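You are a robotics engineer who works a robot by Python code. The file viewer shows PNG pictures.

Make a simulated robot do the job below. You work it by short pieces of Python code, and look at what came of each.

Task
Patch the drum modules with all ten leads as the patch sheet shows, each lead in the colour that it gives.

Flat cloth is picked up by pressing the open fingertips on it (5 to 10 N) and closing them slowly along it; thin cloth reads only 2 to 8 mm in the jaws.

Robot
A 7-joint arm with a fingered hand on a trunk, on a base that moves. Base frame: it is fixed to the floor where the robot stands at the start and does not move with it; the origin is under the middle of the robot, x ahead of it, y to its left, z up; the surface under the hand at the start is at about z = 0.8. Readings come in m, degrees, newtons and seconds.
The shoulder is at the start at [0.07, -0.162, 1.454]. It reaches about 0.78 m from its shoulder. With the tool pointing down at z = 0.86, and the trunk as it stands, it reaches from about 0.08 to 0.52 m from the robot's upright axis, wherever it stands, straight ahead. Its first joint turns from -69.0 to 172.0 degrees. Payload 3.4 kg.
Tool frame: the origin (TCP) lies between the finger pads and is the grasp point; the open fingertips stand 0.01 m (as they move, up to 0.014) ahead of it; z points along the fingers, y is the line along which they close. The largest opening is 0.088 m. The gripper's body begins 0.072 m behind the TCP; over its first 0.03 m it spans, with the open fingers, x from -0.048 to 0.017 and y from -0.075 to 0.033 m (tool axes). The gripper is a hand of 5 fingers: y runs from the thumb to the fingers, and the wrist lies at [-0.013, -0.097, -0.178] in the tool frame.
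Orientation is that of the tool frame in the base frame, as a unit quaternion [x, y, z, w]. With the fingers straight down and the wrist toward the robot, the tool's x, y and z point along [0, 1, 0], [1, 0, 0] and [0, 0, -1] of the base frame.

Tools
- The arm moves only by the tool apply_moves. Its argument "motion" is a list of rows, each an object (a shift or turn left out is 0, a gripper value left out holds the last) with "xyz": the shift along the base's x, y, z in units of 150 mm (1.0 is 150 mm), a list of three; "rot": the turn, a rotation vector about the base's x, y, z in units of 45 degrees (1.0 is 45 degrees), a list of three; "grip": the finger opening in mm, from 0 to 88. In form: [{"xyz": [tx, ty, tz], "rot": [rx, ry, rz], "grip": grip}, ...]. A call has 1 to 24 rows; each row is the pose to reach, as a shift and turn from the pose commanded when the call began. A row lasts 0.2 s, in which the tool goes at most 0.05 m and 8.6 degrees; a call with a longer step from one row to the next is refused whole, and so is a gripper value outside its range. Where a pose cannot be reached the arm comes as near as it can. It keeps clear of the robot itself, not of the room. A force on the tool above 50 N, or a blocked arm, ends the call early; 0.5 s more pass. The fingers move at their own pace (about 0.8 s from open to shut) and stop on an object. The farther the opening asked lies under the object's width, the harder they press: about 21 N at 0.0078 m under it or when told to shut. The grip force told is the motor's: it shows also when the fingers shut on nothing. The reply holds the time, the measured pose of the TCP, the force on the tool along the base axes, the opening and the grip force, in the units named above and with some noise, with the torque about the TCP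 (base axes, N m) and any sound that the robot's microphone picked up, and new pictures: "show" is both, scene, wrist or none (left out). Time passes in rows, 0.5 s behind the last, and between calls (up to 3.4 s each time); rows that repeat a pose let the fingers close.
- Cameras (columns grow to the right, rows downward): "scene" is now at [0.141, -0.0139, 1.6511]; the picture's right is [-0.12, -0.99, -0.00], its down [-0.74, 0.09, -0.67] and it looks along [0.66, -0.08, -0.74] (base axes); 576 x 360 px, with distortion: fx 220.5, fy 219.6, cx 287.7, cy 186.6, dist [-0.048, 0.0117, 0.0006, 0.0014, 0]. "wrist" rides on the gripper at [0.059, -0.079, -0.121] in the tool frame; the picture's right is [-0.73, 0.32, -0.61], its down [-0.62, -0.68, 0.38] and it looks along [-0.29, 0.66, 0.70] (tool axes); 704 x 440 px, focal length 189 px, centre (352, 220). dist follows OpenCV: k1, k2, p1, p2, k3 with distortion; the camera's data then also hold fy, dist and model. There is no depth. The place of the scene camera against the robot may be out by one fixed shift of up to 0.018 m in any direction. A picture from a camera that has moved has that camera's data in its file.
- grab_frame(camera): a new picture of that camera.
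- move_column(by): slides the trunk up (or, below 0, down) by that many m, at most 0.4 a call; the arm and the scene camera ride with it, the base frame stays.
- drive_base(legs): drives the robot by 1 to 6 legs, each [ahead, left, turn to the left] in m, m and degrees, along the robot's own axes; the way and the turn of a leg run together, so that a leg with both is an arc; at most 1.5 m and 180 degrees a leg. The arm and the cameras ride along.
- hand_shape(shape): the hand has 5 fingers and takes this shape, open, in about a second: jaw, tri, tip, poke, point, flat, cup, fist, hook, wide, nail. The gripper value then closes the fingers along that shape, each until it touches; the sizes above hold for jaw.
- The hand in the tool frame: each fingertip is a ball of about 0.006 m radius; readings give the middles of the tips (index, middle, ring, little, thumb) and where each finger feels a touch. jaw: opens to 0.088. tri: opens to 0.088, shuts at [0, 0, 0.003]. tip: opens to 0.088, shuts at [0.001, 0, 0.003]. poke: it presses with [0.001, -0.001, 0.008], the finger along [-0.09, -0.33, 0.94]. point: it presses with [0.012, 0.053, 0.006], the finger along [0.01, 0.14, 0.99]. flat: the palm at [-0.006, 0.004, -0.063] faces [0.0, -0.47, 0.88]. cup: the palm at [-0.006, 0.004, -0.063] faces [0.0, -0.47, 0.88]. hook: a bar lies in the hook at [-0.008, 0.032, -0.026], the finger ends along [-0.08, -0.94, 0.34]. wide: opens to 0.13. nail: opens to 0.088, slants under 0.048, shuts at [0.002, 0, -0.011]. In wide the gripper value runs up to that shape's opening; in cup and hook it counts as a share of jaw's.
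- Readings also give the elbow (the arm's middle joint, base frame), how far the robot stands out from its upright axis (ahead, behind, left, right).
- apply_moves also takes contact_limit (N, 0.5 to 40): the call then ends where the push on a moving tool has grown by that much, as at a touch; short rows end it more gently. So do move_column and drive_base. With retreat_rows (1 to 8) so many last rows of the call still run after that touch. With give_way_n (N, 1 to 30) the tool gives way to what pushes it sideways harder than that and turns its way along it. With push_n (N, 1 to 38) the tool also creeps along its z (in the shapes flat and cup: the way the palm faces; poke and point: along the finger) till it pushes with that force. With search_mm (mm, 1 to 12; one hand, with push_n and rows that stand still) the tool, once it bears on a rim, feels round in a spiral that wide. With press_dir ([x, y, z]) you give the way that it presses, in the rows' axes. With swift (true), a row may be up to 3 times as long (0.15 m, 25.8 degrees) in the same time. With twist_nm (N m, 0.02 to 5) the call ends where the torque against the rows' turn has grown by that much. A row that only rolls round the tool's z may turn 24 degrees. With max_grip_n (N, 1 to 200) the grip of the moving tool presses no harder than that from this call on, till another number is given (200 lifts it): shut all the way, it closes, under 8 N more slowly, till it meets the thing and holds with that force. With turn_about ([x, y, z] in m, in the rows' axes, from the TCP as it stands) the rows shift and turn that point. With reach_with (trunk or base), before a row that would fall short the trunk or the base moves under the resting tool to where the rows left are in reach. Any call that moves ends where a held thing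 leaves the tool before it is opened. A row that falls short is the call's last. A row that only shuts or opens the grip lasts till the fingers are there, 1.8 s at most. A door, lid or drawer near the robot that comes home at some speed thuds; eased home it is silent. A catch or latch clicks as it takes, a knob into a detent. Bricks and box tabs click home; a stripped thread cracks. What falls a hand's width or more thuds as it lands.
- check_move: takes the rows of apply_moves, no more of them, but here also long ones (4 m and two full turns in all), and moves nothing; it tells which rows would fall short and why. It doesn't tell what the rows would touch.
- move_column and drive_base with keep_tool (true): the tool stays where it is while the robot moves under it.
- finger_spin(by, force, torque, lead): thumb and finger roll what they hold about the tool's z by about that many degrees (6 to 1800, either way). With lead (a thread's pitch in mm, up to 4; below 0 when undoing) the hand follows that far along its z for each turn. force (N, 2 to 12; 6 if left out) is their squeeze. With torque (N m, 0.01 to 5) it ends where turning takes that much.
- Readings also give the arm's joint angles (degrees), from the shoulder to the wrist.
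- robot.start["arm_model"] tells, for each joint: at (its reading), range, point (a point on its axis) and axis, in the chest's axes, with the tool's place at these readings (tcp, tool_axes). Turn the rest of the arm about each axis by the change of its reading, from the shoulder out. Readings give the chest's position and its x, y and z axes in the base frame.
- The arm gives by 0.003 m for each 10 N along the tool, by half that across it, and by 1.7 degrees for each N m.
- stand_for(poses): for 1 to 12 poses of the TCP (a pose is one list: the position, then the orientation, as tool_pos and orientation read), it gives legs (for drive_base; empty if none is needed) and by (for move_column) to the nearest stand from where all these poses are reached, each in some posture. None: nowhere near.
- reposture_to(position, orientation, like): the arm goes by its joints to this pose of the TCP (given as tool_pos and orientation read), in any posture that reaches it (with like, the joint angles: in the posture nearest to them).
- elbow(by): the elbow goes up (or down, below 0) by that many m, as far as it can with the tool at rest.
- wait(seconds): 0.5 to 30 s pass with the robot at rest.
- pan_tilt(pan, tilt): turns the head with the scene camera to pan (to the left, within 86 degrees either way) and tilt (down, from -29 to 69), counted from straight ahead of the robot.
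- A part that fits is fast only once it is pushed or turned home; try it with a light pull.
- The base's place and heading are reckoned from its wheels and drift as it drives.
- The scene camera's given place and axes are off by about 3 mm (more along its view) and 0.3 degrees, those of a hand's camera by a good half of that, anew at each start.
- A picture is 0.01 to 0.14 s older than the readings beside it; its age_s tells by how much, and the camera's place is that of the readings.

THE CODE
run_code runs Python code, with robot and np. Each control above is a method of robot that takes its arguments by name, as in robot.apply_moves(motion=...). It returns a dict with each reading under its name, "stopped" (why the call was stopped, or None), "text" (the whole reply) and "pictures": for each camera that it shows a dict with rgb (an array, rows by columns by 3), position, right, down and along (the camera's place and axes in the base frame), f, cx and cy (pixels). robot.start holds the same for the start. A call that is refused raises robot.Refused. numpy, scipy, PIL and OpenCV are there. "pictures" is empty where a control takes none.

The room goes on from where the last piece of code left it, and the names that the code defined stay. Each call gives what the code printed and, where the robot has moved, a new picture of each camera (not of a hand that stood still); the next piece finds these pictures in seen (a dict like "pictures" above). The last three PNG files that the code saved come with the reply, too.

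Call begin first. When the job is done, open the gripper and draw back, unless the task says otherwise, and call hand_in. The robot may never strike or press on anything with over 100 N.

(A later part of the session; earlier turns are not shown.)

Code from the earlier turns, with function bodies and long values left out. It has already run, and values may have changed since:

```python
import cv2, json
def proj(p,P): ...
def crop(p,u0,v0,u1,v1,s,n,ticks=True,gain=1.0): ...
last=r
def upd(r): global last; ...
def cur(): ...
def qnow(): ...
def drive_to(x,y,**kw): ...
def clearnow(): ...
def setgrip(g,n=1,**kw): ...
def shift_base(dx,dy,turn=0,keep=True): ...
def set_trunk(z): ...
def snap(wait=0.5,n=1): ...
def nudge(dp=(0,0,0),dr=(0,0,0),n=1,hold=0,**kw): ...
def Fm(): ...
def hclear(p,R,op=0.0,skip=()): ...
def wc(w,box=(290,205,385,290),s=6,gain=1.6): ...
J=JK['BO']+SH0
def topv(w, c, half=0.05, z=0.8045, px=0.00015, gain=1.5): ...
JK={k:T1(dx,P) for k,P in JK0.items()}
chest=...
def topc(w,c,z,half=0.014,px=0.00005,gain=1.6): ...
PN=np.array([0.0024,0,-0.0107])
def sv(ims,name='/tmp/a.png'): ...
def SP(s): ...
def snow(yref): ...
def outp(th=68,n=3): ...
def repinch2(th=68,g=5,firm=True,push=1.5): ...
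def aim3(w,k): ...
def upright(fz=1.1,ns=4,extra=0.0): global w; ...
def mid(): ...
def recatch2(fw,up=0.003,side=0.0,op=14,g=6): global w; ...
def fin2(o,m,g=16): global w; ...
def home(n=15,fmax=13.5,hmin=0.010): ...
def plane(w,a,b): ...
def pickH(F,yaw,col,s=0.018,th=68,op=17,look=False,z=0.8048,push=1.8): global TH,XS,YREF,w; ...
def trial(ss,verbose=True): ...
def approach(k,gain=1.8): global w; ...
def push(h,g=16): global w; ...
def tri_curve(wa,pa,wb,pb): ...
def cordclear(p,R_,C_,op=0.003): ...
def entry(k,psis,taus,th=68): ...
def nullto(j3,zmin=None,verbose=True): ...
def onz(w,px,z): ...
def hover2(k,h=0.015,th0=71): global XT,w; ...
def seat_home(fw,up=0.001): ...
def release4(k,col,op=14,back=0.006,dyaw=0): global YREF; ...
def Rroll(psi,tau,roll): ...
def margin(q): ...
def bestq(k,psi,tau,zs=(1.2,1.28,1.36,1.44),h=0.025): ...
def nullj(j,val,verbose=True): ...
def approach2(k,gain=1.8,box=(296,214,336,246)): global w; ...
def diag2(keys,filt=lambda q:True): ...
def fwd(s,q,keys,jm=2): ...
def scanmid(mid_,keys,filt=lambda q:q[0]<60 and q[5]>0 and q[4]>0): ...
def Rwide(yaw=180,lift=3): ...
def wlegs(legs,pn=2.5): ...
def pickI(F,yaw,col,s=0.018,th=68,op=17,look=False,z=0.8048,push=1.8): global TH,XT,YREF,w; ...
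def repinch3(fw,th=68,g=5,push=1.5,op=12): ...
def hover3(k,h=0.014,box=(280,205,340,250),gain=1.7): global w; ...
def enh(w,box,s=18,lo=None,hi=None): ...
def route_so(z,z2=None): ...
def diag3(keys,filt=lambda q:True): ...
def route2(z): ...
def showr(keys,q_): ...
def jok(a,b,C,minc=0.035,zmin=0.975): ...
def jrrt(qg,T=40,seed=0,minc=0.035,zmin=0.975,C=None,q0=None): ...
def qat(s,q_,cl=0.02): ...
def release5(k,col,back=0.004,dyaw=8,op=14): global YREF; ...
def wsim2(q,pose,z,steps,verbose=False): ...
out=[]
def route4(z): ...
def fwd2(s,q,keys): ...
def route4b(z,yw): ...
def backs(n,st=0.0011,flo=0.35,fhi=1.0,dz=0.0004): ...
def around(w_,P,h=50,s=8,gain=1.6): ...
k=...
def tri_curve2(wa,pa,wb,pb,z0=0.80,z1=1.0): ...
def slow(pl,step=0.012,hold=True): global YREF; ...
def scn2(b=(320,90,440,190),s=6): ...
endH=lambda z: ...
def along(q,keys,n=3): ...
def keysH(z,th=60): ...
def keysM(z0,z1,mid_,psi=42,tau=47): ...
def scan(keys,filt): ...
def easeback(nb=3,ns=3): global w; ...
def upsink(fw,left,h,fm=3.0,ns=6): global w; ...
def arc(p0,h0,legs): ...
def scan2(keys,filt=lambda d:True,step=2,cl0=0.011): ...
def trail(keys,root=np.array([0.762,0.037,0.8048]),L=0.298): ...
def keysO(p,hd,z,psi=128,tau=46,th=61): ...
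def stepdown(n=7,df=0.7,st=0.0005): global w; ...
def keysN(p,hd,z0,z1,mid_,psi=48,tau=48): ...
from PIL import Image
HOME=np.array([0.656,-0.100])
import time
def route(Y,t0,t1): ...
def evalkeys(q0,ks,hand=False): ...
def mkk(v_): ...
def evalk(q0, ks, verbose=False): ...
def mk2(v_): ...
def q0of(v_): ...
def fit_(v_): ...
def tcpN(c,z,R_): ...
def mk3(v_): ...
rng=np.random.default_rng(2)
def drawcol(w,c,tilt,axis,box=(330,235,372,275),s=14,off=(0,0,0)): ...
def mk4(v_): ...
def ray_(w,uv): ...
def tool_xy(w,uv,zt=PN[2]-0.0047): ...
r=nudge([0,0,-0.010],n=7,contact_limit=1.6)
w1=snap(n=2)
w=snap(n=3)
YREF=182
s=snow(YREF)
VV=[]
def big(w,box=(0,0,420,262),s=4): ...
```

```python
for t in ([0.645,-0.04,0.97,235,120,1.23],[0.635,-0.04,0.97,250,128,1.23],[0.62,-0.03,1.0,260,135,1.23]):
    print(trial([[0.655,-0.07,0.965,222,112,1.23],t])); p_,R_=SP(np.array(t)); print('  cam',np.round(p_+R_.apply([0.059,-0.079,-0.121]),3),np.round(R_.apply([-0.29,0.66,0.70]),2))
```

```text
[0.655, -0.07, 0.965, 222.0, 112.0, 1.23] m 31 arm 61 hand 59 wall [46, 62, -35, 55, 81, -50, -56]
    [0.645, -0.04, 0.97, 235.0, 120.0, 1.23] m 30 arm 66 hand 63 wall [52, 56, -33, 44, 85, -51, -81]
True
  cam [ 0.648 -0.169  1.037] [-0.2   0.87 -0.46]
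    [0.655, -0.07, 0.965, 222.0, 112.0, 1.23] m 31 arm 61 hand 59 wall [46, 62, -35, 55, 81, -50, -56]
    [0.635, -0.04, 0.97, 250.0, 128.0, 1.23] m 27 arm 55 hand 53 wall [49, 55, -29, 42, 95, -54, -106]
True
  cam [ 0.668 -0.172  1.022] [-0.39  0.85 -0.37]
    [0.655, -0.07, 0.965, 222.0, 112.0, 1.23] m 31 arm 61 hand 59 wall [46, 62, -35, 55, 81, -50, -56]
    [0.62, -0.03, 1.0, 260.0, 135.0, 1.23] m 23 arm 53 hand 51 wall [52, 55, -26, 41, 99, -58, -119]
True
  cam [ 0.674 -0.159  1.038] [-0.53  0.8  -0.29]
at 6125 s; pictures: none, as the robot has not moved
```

```python
print({k:np.round(v_,3).tolist() for k,v_ in J.items()})
JP=np.array([np.r_[np.array(v_)[:2],0.8453] for v_ in J.values()]); JN=list(J.keys())
def vis(t):
    p_,R_=SP(np.array(t,float)); c=p_+R_.apply([0.059,-0.079,-0.121]); d=R_.inv().apply(JP-c)
    z=d@[-0.29,0.66,0.70]; uu=352+189*(d@[-0.73,0.32,-0.61])/z; vv=220+189*(d@[-0.62,-0.68,0.38])/z
    ok=(z>0)&(uu>15)&(uu<690)&(vv>25)&(vv<425)&~((uu>325)&(vv>175)); return [n for n,o in zip(JN,ok) if o],c
out=[]
for x in (0.60,0.63,0.66):
  for y in (-0.03,-0.12,-0.22):
    for z in (0.95,1.0):
      for yw in (230,245,260,275):
        for th in (105,120,135):
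            t=[x,y,z,yw,th,1.23]
            if hclear(*SP(np.array(t)),0.012)[0]<0.03: continue
            if x<0.62 and z<1.0: continue
            n,c=vis(t); out.append((len(n),t,c))
out.sort(key=lambda a:(-a[0],a[2][2]))
k=0
for n,t,c in out:
    if n<14: break
    if trial([[0.655,-0.07,0.975,222,112,1.23],t],verbose=False): print(n,t,np.round(c,3)); k+=1
    if k>10: break
```

```text
Traceback (most recent call last):
  File "code920", line 1, in <module>
    print({k:np.round(v_,3).tolist() for k,v_ in J.items()})
                                                 ^^^^^^^
AttributeError: 'numpy.ndarray' object has no attribute 'items'. Did you mean: 'item'?
at 6125 s; pictures: none, as the robot has not moved
```

```python
JN=list(JK.keys()); JP=np.array([JK[k] for k in JN])
def vis(t):
    p_,R_=SP(np.array(t,float)); c=p_+R_.apply([0.059,-0.079,-0.121]); d=R_.inv().apply(JP-c)
    z=d@[-0.29,0.66,0.70]; uu=352+189*(d@[-0.73,0.32,-0.61])/z; vv=220+189*(d@[-0.62,-0.68,0.38])/z
    ok=(z>0)&(uu>15)&(uu<690)&(vv>25)&(vv<425)&~((uu>325)&(vv>175)); return [n for n,o in zip(JN,ok) if o],c
out=[]
for x in (0.60,0.63,0.66):
  for y in (-0.03,-0.12,-0.22):
    for z in (0.95,1.0):
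      for yw in (230,245,260,275):
        for th in (105,120,135):
            t=[x,y,z,yw,th,1.23]
            if hclear(*SP(np.array(t)),0.012)[0]<0.03: continue
            if x<0.62 and z<1.0: continue
            n,c=vis(t); out.append((len(n),t,c))
out.sort(key=lambda a:(-a[0],a[2][2]))
k=0; t0_=time.time()
for n,t,c in out:
    if n<12 or time.time()-t0_>40: break
    if trial([[0.655,-0.07,0.975,222,112,1.23],t],verbose=False): print(n,t,np.round(c,3)); k+=1
    if k>14: break
```

```text
20 [0.6, -0.12, 1.0, 275, 135, 1.23] [ 0.686 -0.231  1.038]
20 [0.6, -0.22, 1.0, 230, 135, 1.23] [ 0.582 -0.359  1.038]
19 [0.66, -0.22, 0.95, 230, 120, 1.23] [ 0.651 -0.349  1.017]
19 [0.66, -0.22, 0.95, 230, 105, 1.23] [ 0.665 -0.333  1.042]
19 [0.6, -0.12, 1.0, 275, 120, 1.23] [ 0.685 -0.217  1.067]
19 [0.66, -0.22, 1.0, 230, 120, 1.23] [ 0.651 -0.349  1.067]
19 [0.66, -0.12, 1.0, 230, 105, 1.23] [ 0.665 -0.233  1.092]
18 [0.66, -0.12, 0.95, 230, 105, 1.23] [ 0.665 -0.233  1.042]
18 [0.6, -0.12, 1.0, 245, 120, 1.23] [ 0.625 -0.247  1.067]
18 [0.6, -0.12, 1.0, 260, 120, 1.23] [ 0.657 -0.236  1.067]
18 [0.63, -0.12, 1.0, 230, 105, 1.23] [ 0.635 -0.233  1.092]
17 [0.63, -0.22, 0.95, 230, 135, 1.23] [ 0.612 -0.359  0.988]
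17 [0.63, -0.22, 0.95, 230, 120, 1.23] [ 0.621 -0.349  1.017]
17 [0.6, -0.12, 1.0, 260, 135, 1.23] [ 0.654 -0.249  1.038]
17 [0.63, -0.12, 1.0, 260, 135, 1.23] [ 0.684 -0.249  1.038]
at 6125 s; pictures: none, as the robot has not moved
```

```python
def ovl(w,s=4,off=(0,0)):
    uv=proj(w,JP); ok=(uv[:,0]>0)&(uv[:,0]<704)&(uv[:,1]>0)&(uv[:,1]<440); b=(max(0,int(uv[ok,0].min()-30)),max(0,int(uv[ok,1].min()-35)),int(uv[ok,0].max()+45),int(uv[ok,1].max()+45)); s=min(7,1750/(b[2]-b[0]))
    im=crop(w,*b,s,None,gain=1.5,ticks=False)
    for n,x in zip(JN,proj(w,JP+[*off,0])): c=((x-b[:2])*s).astype(int); cv2.circle(im,tuple(c.tolist()),2,(0,255,0),-1); cv2.putText(im,n,(int(c[0])-40,int(c[1])+18),0,0.5,(0,255,0),1)
    return im
ss=[[0.655,-0.07,0.975,222,112,1.23],[0.655,-0.06,0.96,232,106,1.23],[0.66,-0.12,0.95,230,105,1.23]]
if trial(ss):
    ok=slow(ss[:2],step=0.015,hold=False); VV.append(snap(n=4)); ok=ok and slow(ss[2:],step=0.015,hold=False); VV.append(snap(n=4))
    Image.fromarray(ovl(VV[1])).save('v1.png'); Image.fromarray(ovl(VV[2])).save('v2.png')
```

```text
[0.655, -0.07, 0.975, 222.0, 112.0, 1.23] m 30 arm 61 hand 58 wall [47, 63, -35, 56, 80, -51, -55]
    [0.655, -0.06, 0.96, 232.0, 106.0, 1.23] m -7 arm 38 hand 35 wall [64, 51, -35, 21, 87, -64, -87]
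    [0.66, -0.12, 0.95, 230.0, 105.0, 1.23] m -7 arm 34 hand 31 wall [36, 67, -30, 59, 96, -56, -66]
at 6125 s; pictures: none, as the robot has not moved
```

```python
ss=[[0.655,-0.085,0.96,222,110,1.23],[0.652,-0.10,0.96,232,108,1.23],[0.65,-0.17,0.96,232,114,1.23]]
if trial(ss):
    ok=slow(ss[:2],step=0.015,hold=False); VV.append(snap(n=4)); ok=ok and slow(ss[2:],step=0.015,hold=False); VV.append(snap(n=4))
    Image.fromarray(ovl(VV[1])).save('v1.png'); Image.fromarray(ovl(VV[2])).save('v2.png')
```

```text
[0.655, -0.085, 0.96, 222.0, 110.0, 1.23] m 31 arm 60 hand 58 wall [42, 65, -34, 59, 83, -50, -54]
    [0.652, -0.1, 0.96, 232.0, 108.0, 1.23] m 25 arm 44 hand 42 wall [41, 65, -32, 56, 93, -56, -69]
    [0.65, -0.17, 0.96, 232.0, 114.0, 1.23] m 27 arm 17 hand 43 wall [12, 87, -30, 86, 103, -29, -57]
   [0.655, -0.085, 0.96, 222.0, 110.0, 1.23] w 24.5 f 0.0 F [ 1.2 -0.9  0.7] [41, 65, -34, 60, 83, -50, -53] 0.061 
   [0.652, -0.1, 0.96, 232.0, 108.0, 1.23] w 24.5 f 0.1 F [ 0.4 -0.6  0.3] [40, 65, -30, 57, 93, -56, -69] 0.042 
   [0.65, -0.17, 0.96, 232.0, 114.0, 1.23] w 24.5 f 0.1 F [-0.9  1.6 -0.1] [14, 88, -33, 87, 103, -29, -56] 0.016
at 6135 s; pictures: scene, wrist, v1.png, v2.png
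```

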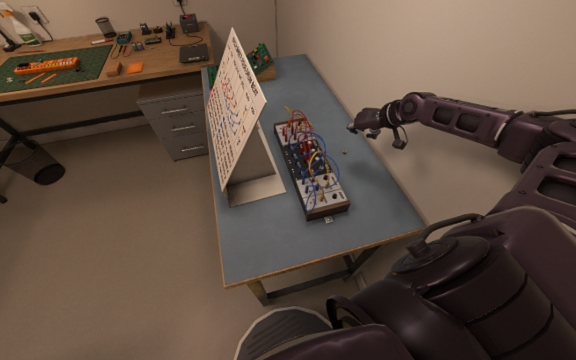

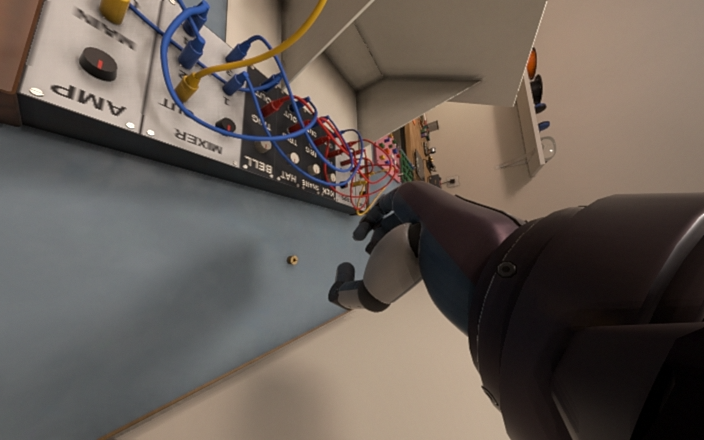

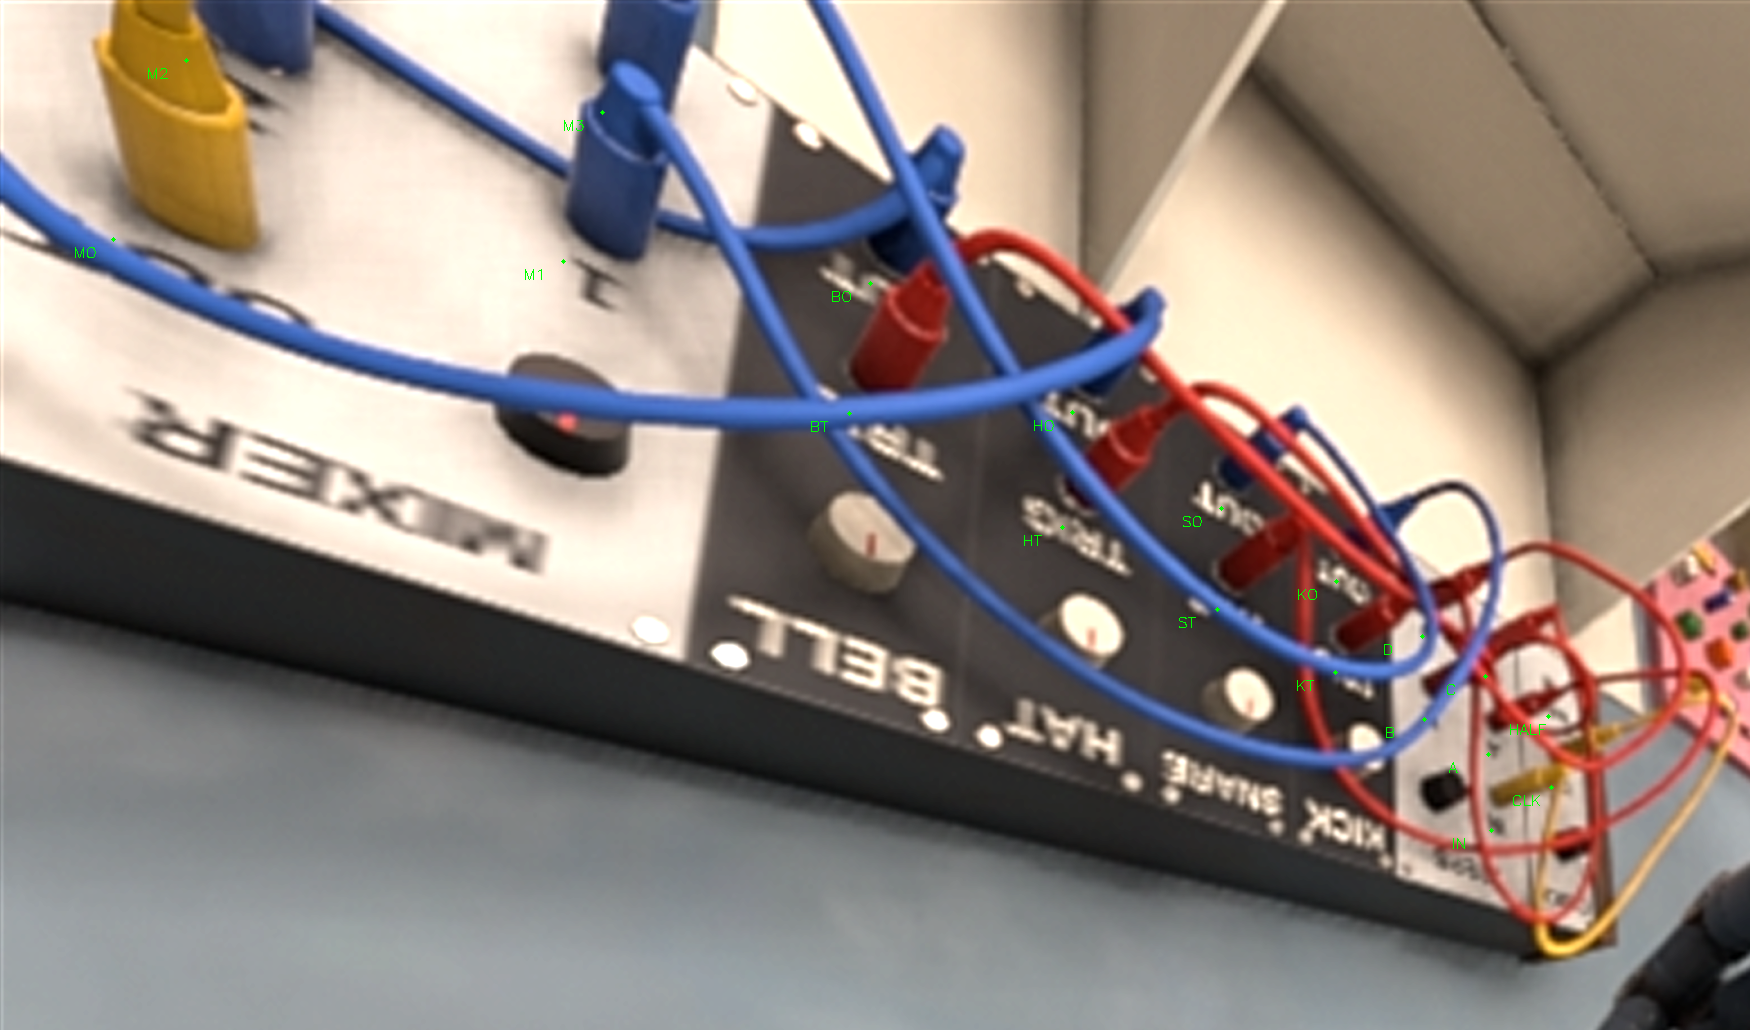

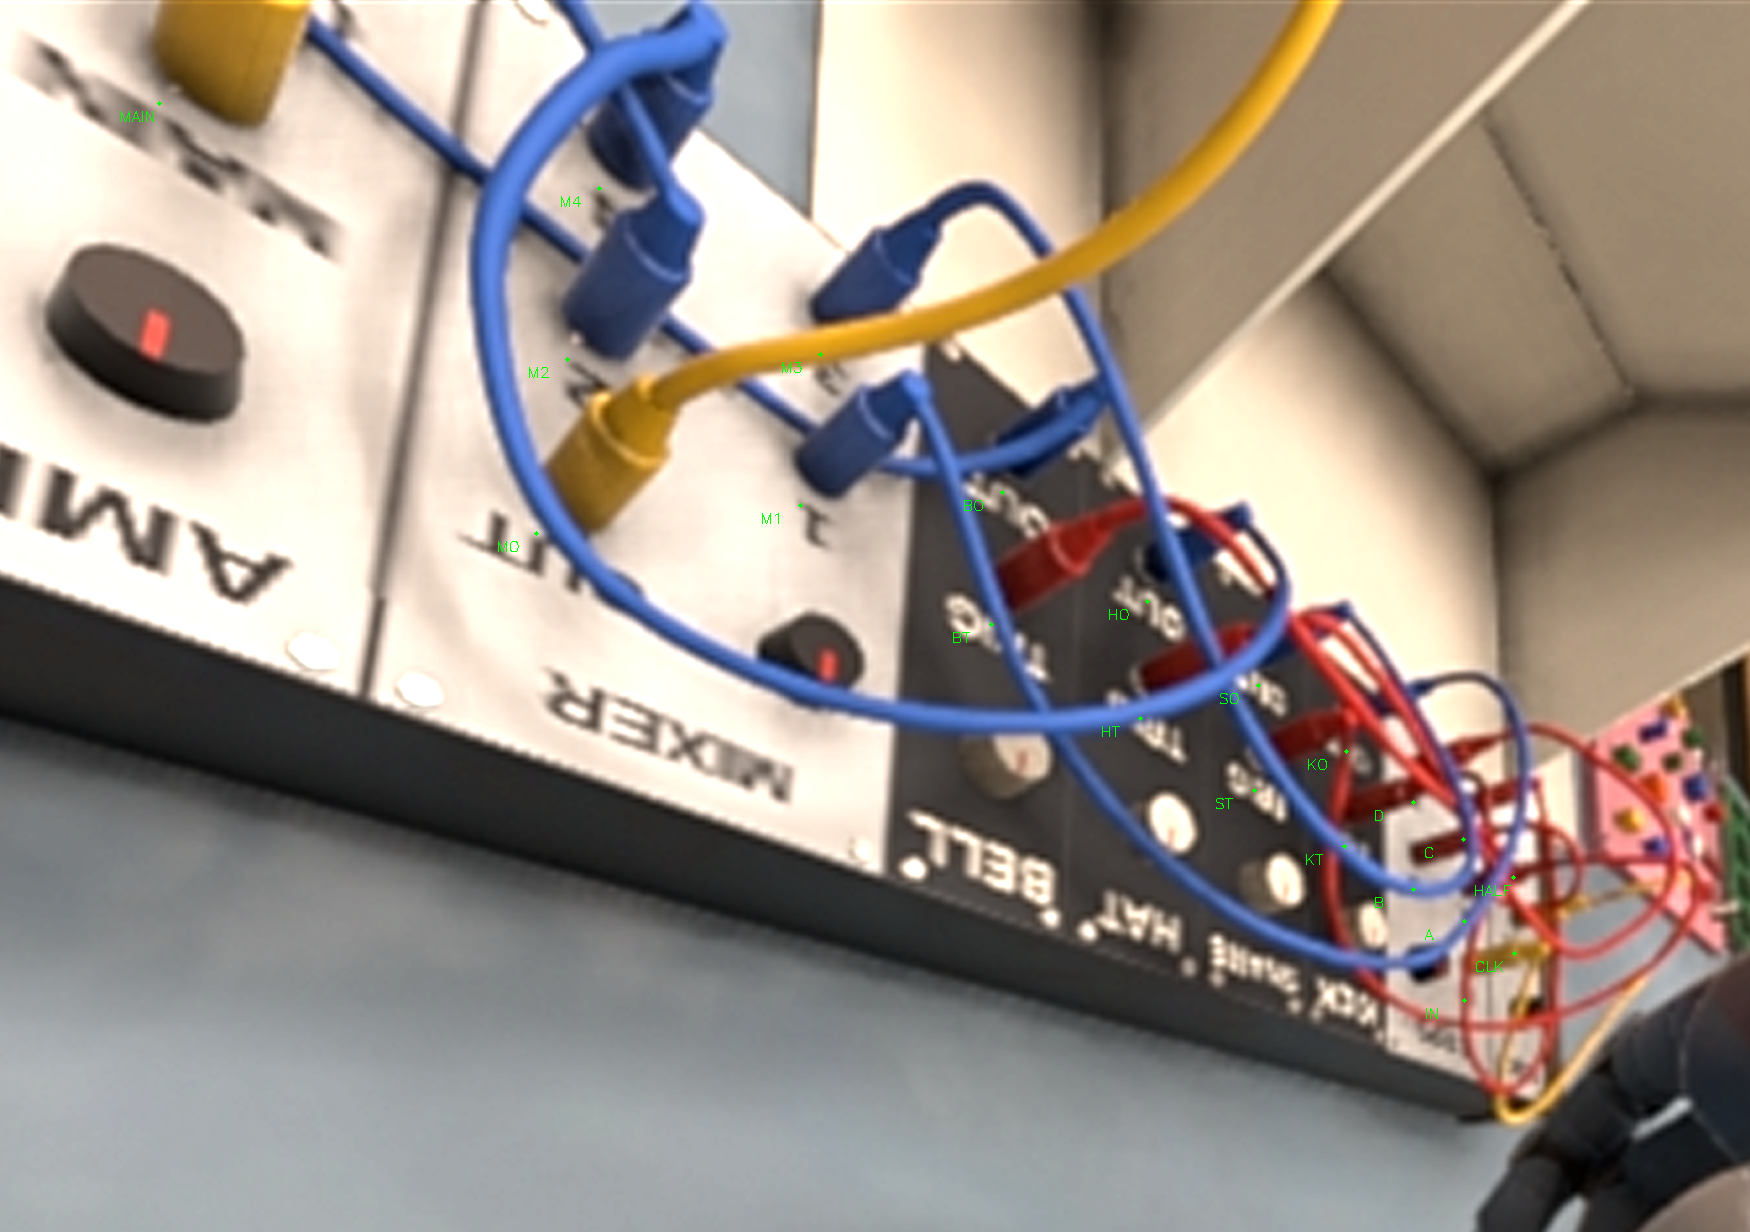

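```python
slow([[0.645,-0.10,0.96,230,110,1.23]],step=0.015,hold=False)
s=snow(YREF); q0=qnow(); B=list(last['robot x, y, heading'])
def mk5(v_):
    t=v_[0]; H1=[0.64,v_[1],0.95,v_[2],v_[3],t]; B1=list(v_[4:7]); H2=[0.635,v_[7],0.94,v_[8],v_[9],t]; B2=list(v_[10:13]); H3=[0.625,0.06,0.925,v_[13],v_[14],t]
    return [[*s,*B],[*s[:5],t,*B],[*H1,*B],[*H1,B[0],B[1],B1[2]],[*H1,*B1],[*H2,*B1],[*H2,B1[0],B1[1],B2[2]],[*H2,*B2],[*H3,*B2]]
lo=np.array([1.08,-0.11,215,105,0.28,-0.74,106,-0.08,215,105,0.28,-0.72,115,228,104]); hi=np.array([1.25,-0.02,240,130,0.42,-0.708,135,0.04,240,130,0.46,-0.706,160,250,122])
def f5(v_):
    f_,o=evalk(q0,mk5(v_)); return f_ if o is None else min(o[0],o[1]*1000/3.5,o[2])
v0=np.array([1.17,-0.06,228,115,0.33,-0.715,120,-0.01,230,115,0.39,-0.708,138,232,112]); pop=[(f5(v0),v0)]*4; print(pop[0][0]); t0_=time.time()
while time.time()-t0_<40:
    i=rng.integers(len(pop)); v_=np.clip(pop[i][1]+(hi-lo)*rng.normal(0,0.15,len(lo))*(rng.random(len(lo))<0.4),lo,hi); f_=f5(v_)
    if f_>pop[i][0]: pop[i]=(f_,v_)
pop.sort(key=lambda a:-a[0]); print([round(float(a[0]),1) for a in pop]); KB=mk5(pop[0][1]); evalk(q0,KB,True); print(vis(KB[-1][:6]))
```

```text
[0.645, -0.1, 0.96, 230.0, 110.0, 1.23] w 24.5 f 0.1 F [0.2 1.1 0.4] [38, 67, -32, 63, 89, -52, -62] 0.058 
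2.6950488484010244
[16.3, 16.3, 14.9, 13.9]
   [0.645, -0.101, 0.958, 230.153, 110.046, 1.176, 0.293, -0.738, 105.7] m 23 arm 57 j6 53 [42, 70, -32, 66, 89, -58, -59]
   [0.64, -0.053, 0.95, 232.082, 115.0, 1.176, 0.293, -0.738, 105.7] m 23 arm 61 j6 57 [53, 60, -33, 51, 83, -57, -69]
   [0.64, -0.053, 0.95, 232.082, 115.0, 1.176, 0.293, -0.738, 121.47] m 25 arm 68 j6 40 [8, 89, -23, 57, 124, -40, -78]
   [0.64, -0.053, 0.95, 232.082, 115.0, 1.176, 0.326, -0.713, 121.47] m 21 arm 59 j6 23 [3, 101, -37, 74, 143, -23, -79]
   [0.635, 0.015, 0.94, 229.214, 109.148, 1.176, 0.326, -0.713, 121.47] m 20 arm 62 j6 31 [46, 67, -20, 35, 84, -61, -73]
   [0.635, 0.015, 0.94, 229.214, 109.148, 1.176, 0.326, -0.713, 129.781] m 22 arm 67 j6 56 [19, 78, -7, 36, 102, -56, -76]
   [0.635, 0.015, 0.94, 229.214, 109.148, 1.176, 0.385, -0.713, 129.781] m 29 arm 58 j6 47 [5, 82, -7, 55, 102, -47, -58]
   [0.625, 0.06, 0.925, 228.0, 119.149, 1.176, 0.385, -0.713, 129.781] m 35 arm 69 j6 43 [28, 72, -17, 46, 82, -43, -60]
(['CLK', 'HALF', 'IN', 'A', 'C', 'B'], array([ 0.6124, -0.0675,  0.994 ]))
at 6139 s; pictures: scene, wrist
```

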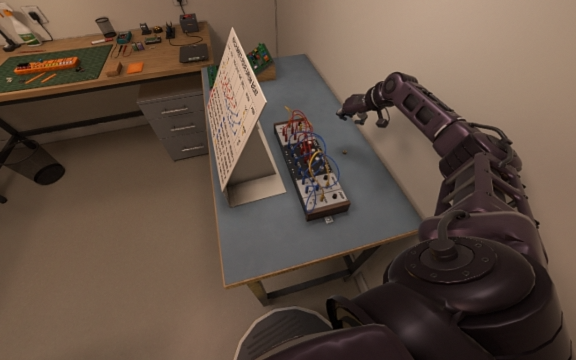

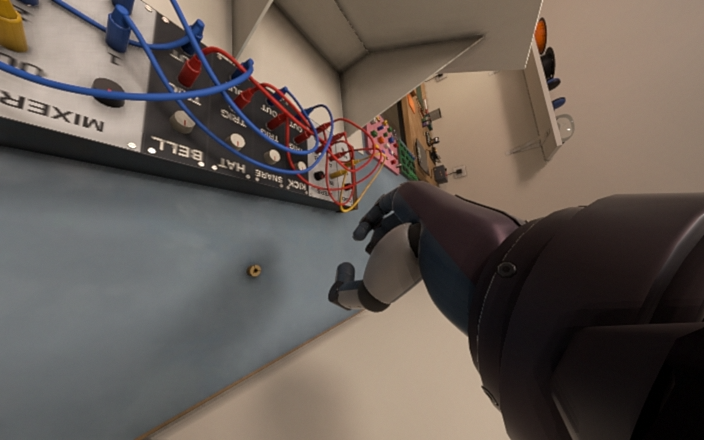

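```python
def dokeys(K_):
    for a_,b_ in zip(K_[:-1],K_[1:]):
        a_=np.array(a_,float); b_=np.array(b_,float); cb=last['robot x, y, heading']
        if abs(b_[5]-a_[5])>0.01: set_trunk(b_[5])
        elif abs(b_[8]-a_[8])>1: shift_base(0,0,turn=b_[8]-cb[2])
        elif np.abs(b_[6:8]-a_[6:8]).max()>0.005: shift_base(b_[6]-cb[0],min(b_[7],-0.716)-cb[1])
        else:
            if not slow([np.r_[b_[:5],chest()[0][2]]],step=0.015,hold=False): return False
            VV.append(snap(n=4))
        if last['stopped'] or clearnow()<0.035: print('halt',last['stopped'],clearnow()); return False
    return True
print(dokeys(KB)); print(len(VV))
Image.fromarray(ovl(VV[-2],off=(-0.012,0.005))).save('v1.png'); Image.fromarray(ovl(VV[-1],off=(-0.012,0.005))).save('v2.png')
```

```text
[0.64, -0.053, 0.95, 232.082, 115.0, 1.174] w 24.5 f 0.1 F [ 0.1 -0.7 -0.7] [52, 60, -33, 52, 83, -57, -68] 0.067 
base [0.2916, -0.7408, 120.6] None
t 6145.8 p [0.6507, -0.0509, 0.9407] F [0.0, 0.1, 0.7] grip 0.0245 0.0 J [4.4, 90.6, -21.8, 58.7, 127.4, -37.3, -78.2] elb [0.6471, -0.4149, 1.168] chest z 1.1744 clr 0.060 
base [0.3226, -0.7174, 120.7] None
t 6147.4 p [0.6497, -0.0534, 0.9429] F [-0.8, -0.1, -0.4] grip 0.0245 0.1 J [5.0, 102.1, -38.8, 76.0, 143.1, -21.4, -78.4] elb [0.6813, -0.4034, 1.2255] chest z 1.1753 clr 0.054 
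   [0.635, 0.015, 0.94, 229.214, 109.148, 1.175] w 24.4 f 0.0 F [ 0.5 -0.8 -0.5] [46, 65, -17, 37, 80, -62, -72] 0.068 
base [0.322, -0.7173, 129.5] None
t 6153.4 p [0.6364, 0.0235, 0.9315] F [0.7, 0.3, 0.0] grip 0.0244 0.1 J [16.8, 76.7, -0.5, 37.8, 96.5, -57.6, -74.3] elb [0.6068, -0.3289, 1.1154] chest z 1.1746 clr 0.067 
base [0.3905, -0.7115, 129.5] None
t 6155.4 p [0.6367, 0.0232, 0.9321] F [-0.4, -0.5, 0.1] grip 0.0244 0.0 J [1.6, 79.1, 3.1, 57.3, 94.4, -49.3, -55.0] elb [0.6814, -0.3388, 1.1189] chest z 1.1752 clr 0.054 
   [0.625, 0.06, 0.925, 228.0, 119.149, 1.175] w 24.4 f 0.1 F [0.1 0.5 0.9] [24, 71, -10, 50, 77, -45, -57] 0.088 
True
6
at 6158 s; pictures: scene, wrist, v1.png, v2.png
```

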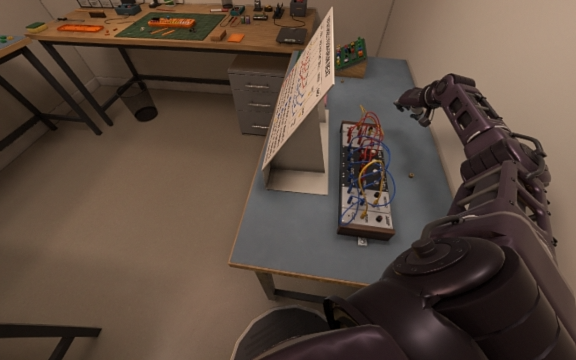

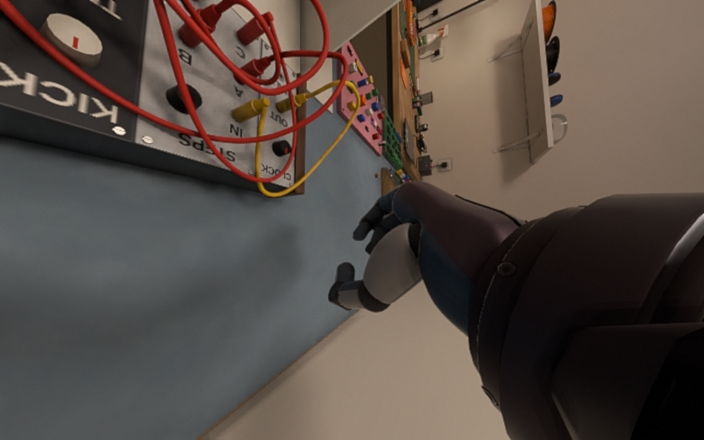

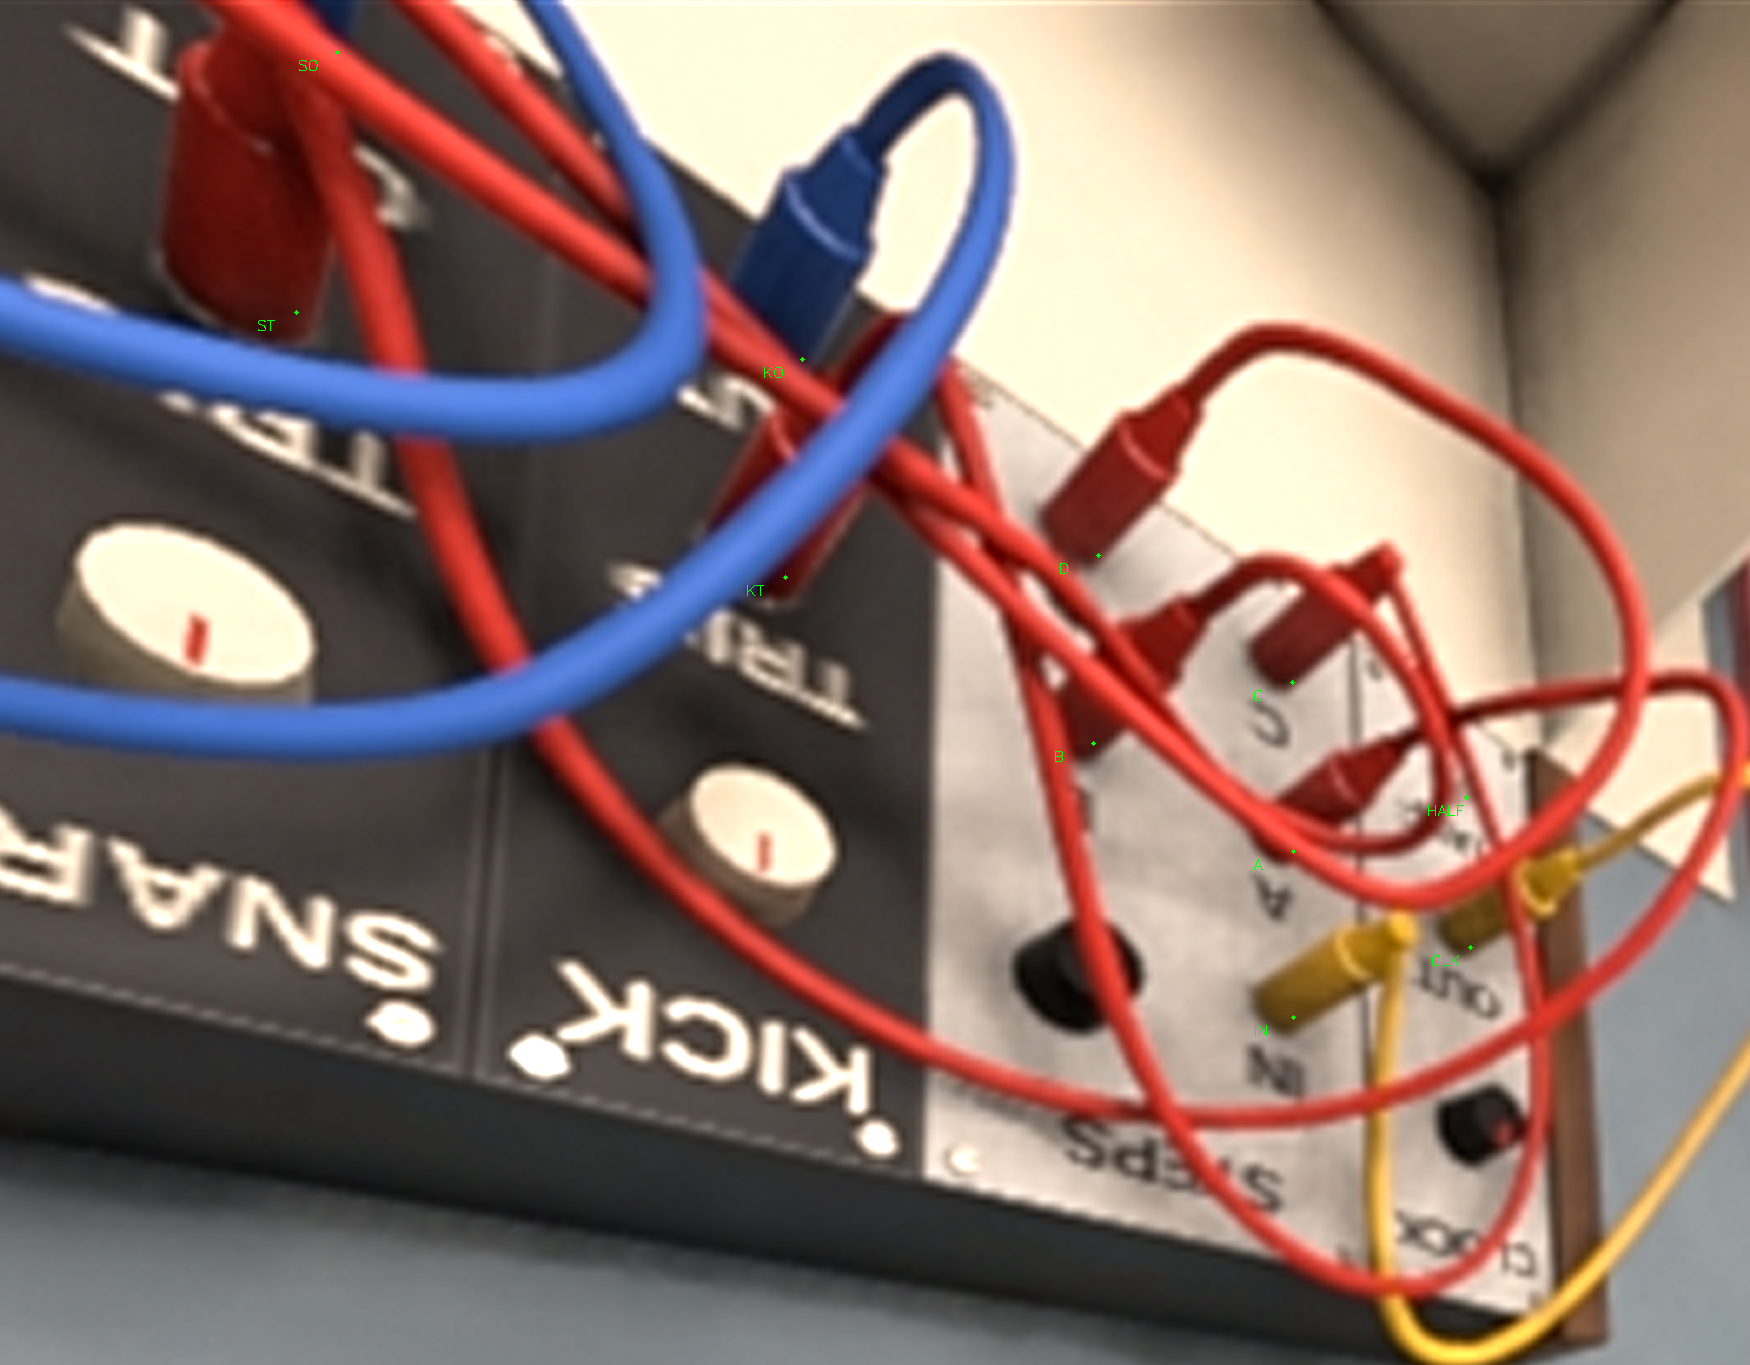

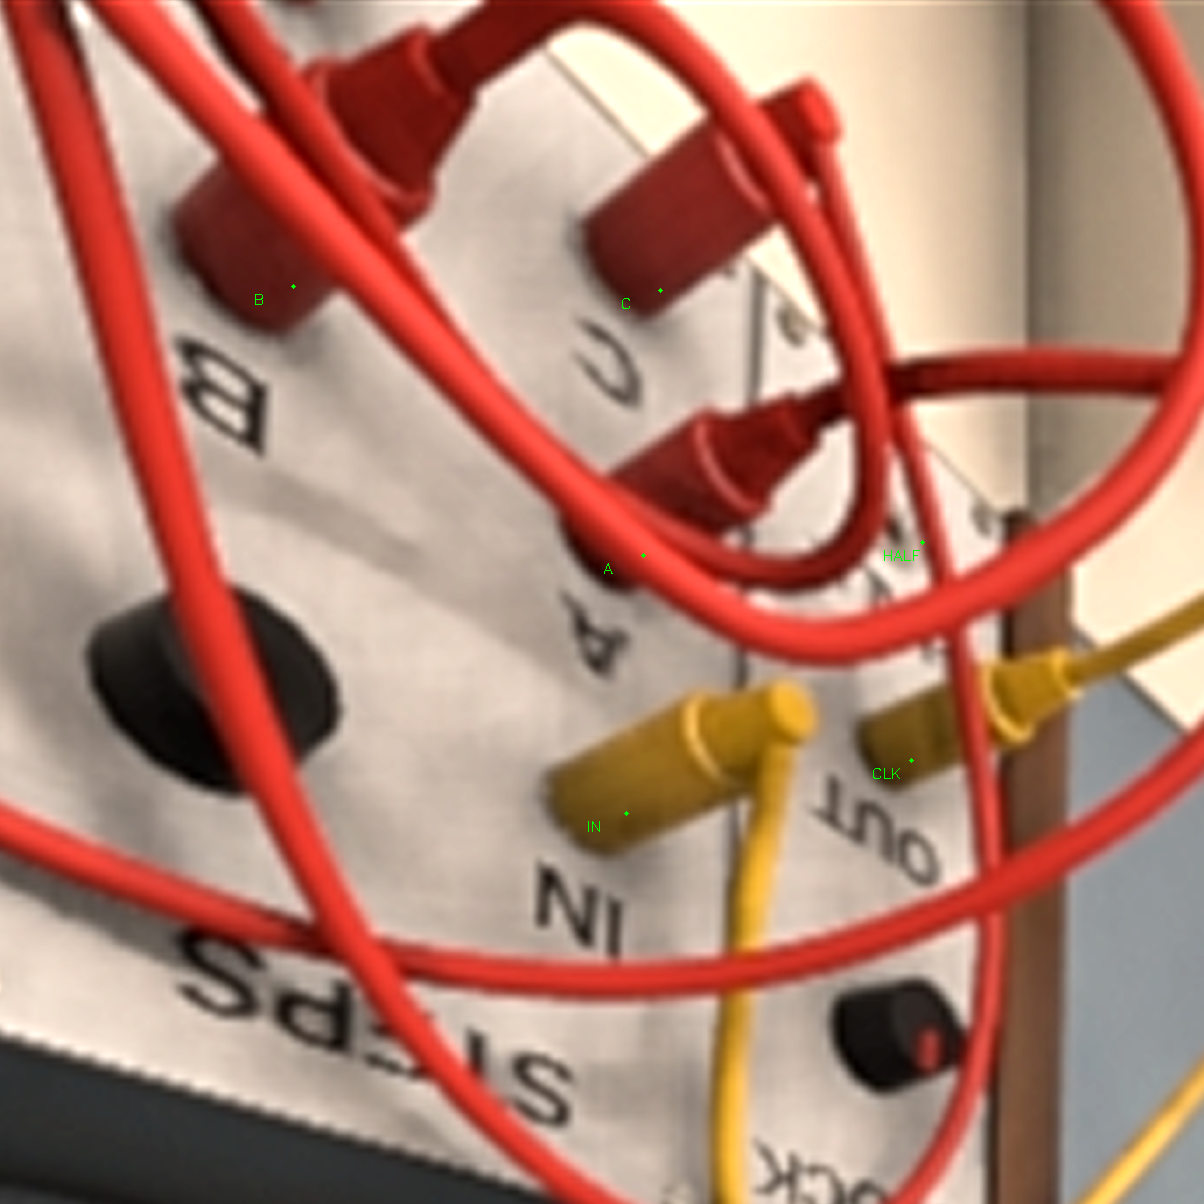

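```python
r=upd(robot.move_column(by=0.24,contact_limit=4)); print(r['stopped'],r['tool_pos'],r['elbow'],clearnow())
if not r['stopped']:
    r=drive_to(0.33,-0.86,contact_limit=4); print(clearnow())
s=snow(YREF); print(np.round(s,3),last['joint angles'])
ss=[[0.55,-0.22,1.14,215,120,s[5]],[0.50,-0.36,1.08,200,118,s[5]],[0.44,-0.47,1.02,195,115,s[5]]]
print(trial(ss))
p0=robot.start['pictures']['scene']; Image.fromarray(p0['rgb']).resize((1728,1080),Image.BICUBIC).save('v1.png')
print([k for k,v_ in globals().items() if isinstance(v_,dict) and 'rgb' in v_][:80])
```

```text
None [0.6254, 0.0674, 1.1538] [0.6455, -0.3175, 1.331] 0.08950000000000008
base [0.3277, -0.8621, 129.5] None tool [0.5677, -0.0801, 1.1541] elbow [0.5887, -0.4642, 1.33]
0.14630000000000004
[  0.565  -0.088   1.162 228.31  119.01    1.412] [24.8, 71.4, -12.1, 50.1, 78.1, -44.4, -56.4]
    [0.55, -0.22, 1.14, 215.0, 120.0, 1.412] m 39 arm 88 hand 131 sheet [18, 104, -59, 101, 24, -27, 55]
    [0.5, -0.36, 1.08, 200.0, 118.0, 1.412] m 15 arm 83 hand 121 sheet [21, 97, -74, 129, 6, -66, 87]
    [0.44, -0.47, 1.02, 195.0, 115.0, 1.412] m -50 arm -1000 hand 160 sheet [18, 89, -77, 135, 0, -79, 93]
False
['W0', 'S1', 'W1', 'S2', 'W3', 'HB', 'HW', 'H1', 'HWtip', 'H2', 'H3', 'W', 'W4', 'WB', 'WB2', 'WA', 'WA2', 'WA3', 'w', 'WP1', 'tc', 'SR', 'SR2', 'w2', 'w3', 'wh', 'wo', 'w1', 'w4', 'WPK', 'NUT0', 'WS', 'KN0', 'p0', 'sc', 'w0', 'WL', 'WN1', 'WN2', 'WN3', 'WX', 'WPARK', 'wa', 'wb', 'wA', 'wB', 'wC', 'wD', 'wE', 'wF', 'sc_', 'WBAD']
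at 6177 s; pictures: scene, wrist, v1.png
```

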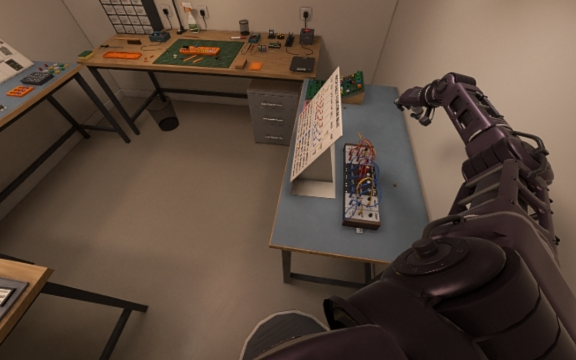

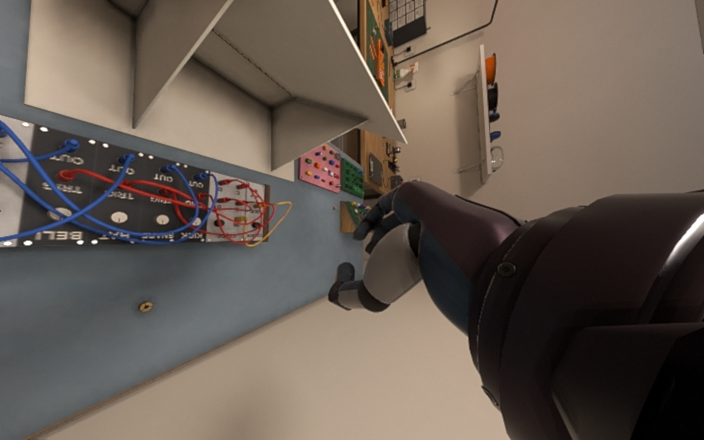

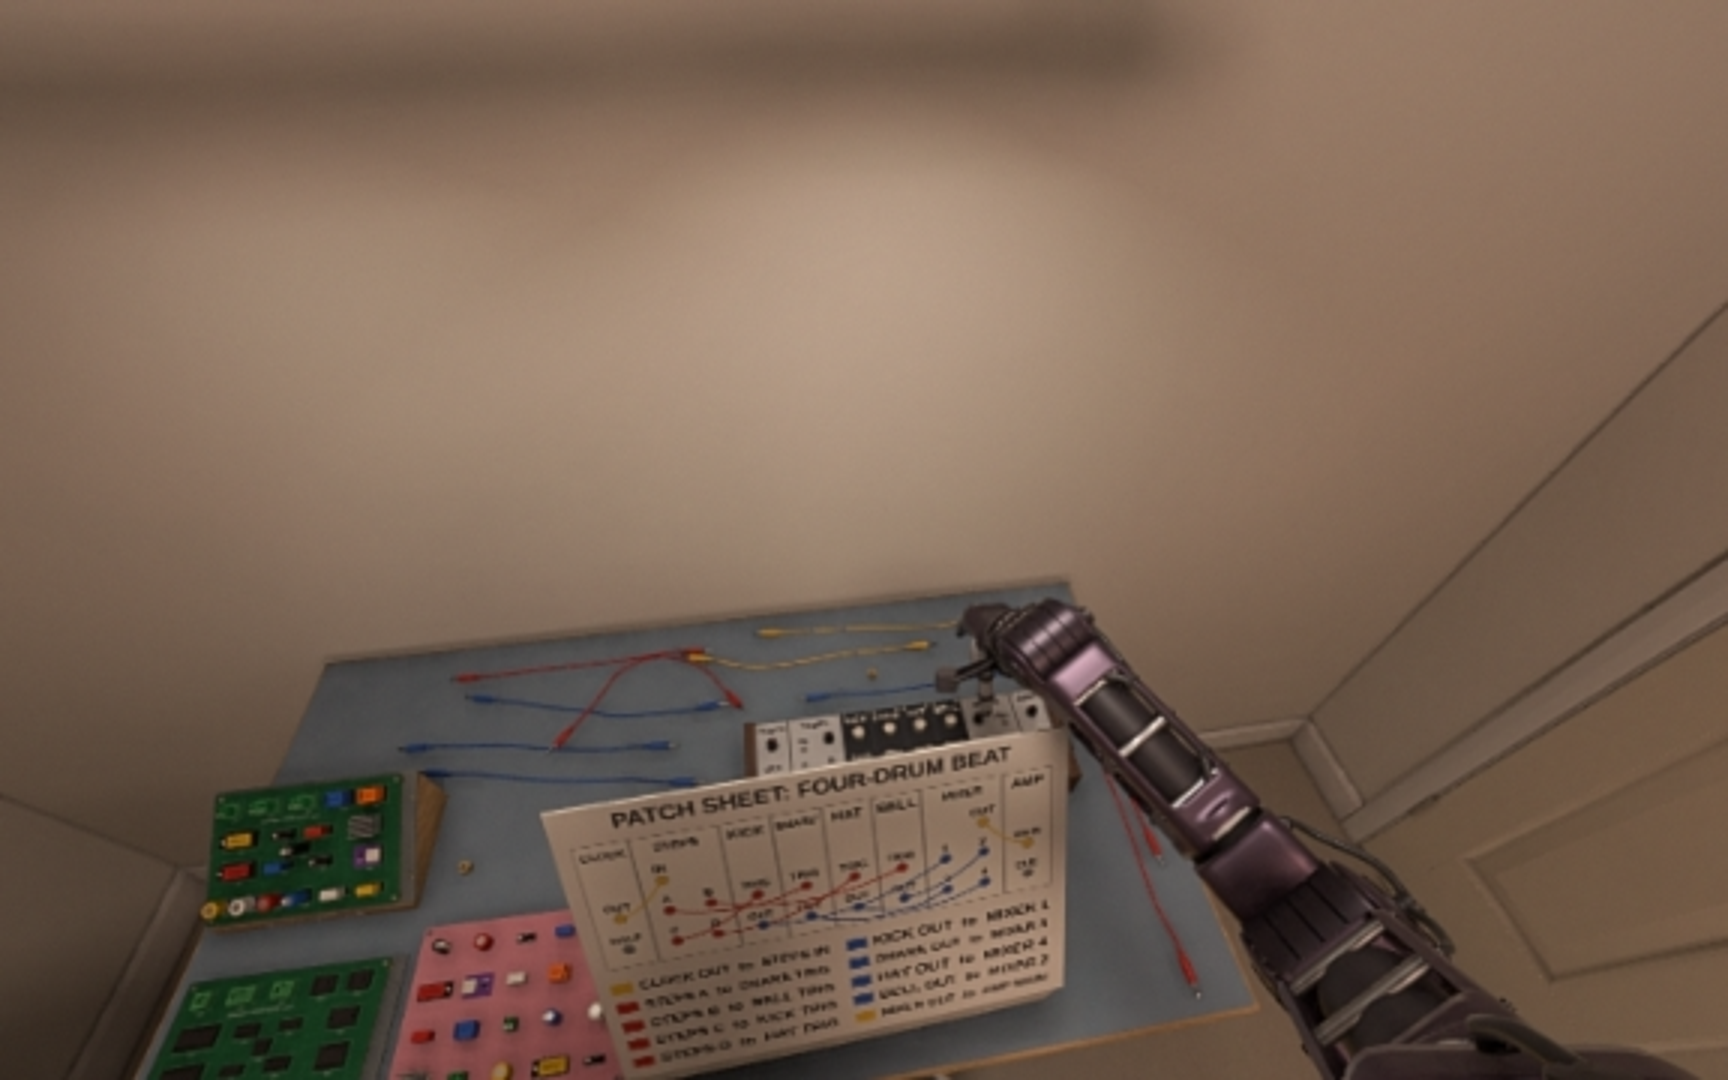

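```python
T1=snap(n=4); ok=slow([[0.555,-0.16,1.13,222,116,s[5]]],step=0.015,hold=False); T2=snap(n=4)
ims=[np.rot90(topv(x,(0.50,-0.12),0.26,0.86,0.00035,1.5),0)[430:1150] for x in (T1,T2)]
Image.fromarray(np.vstack(ims)).save('v1.png')
```

```text
[0.555, -0.16, 1.13, 222.0, 116.0, 1.412] w 24.4 f 0.0 F [ 0.8  0.5 -0.1] [-32, 77, 22, 79, 66, -35, -18] 0.087
at 6182 s; pictures: scene, wrist, v1.png
```

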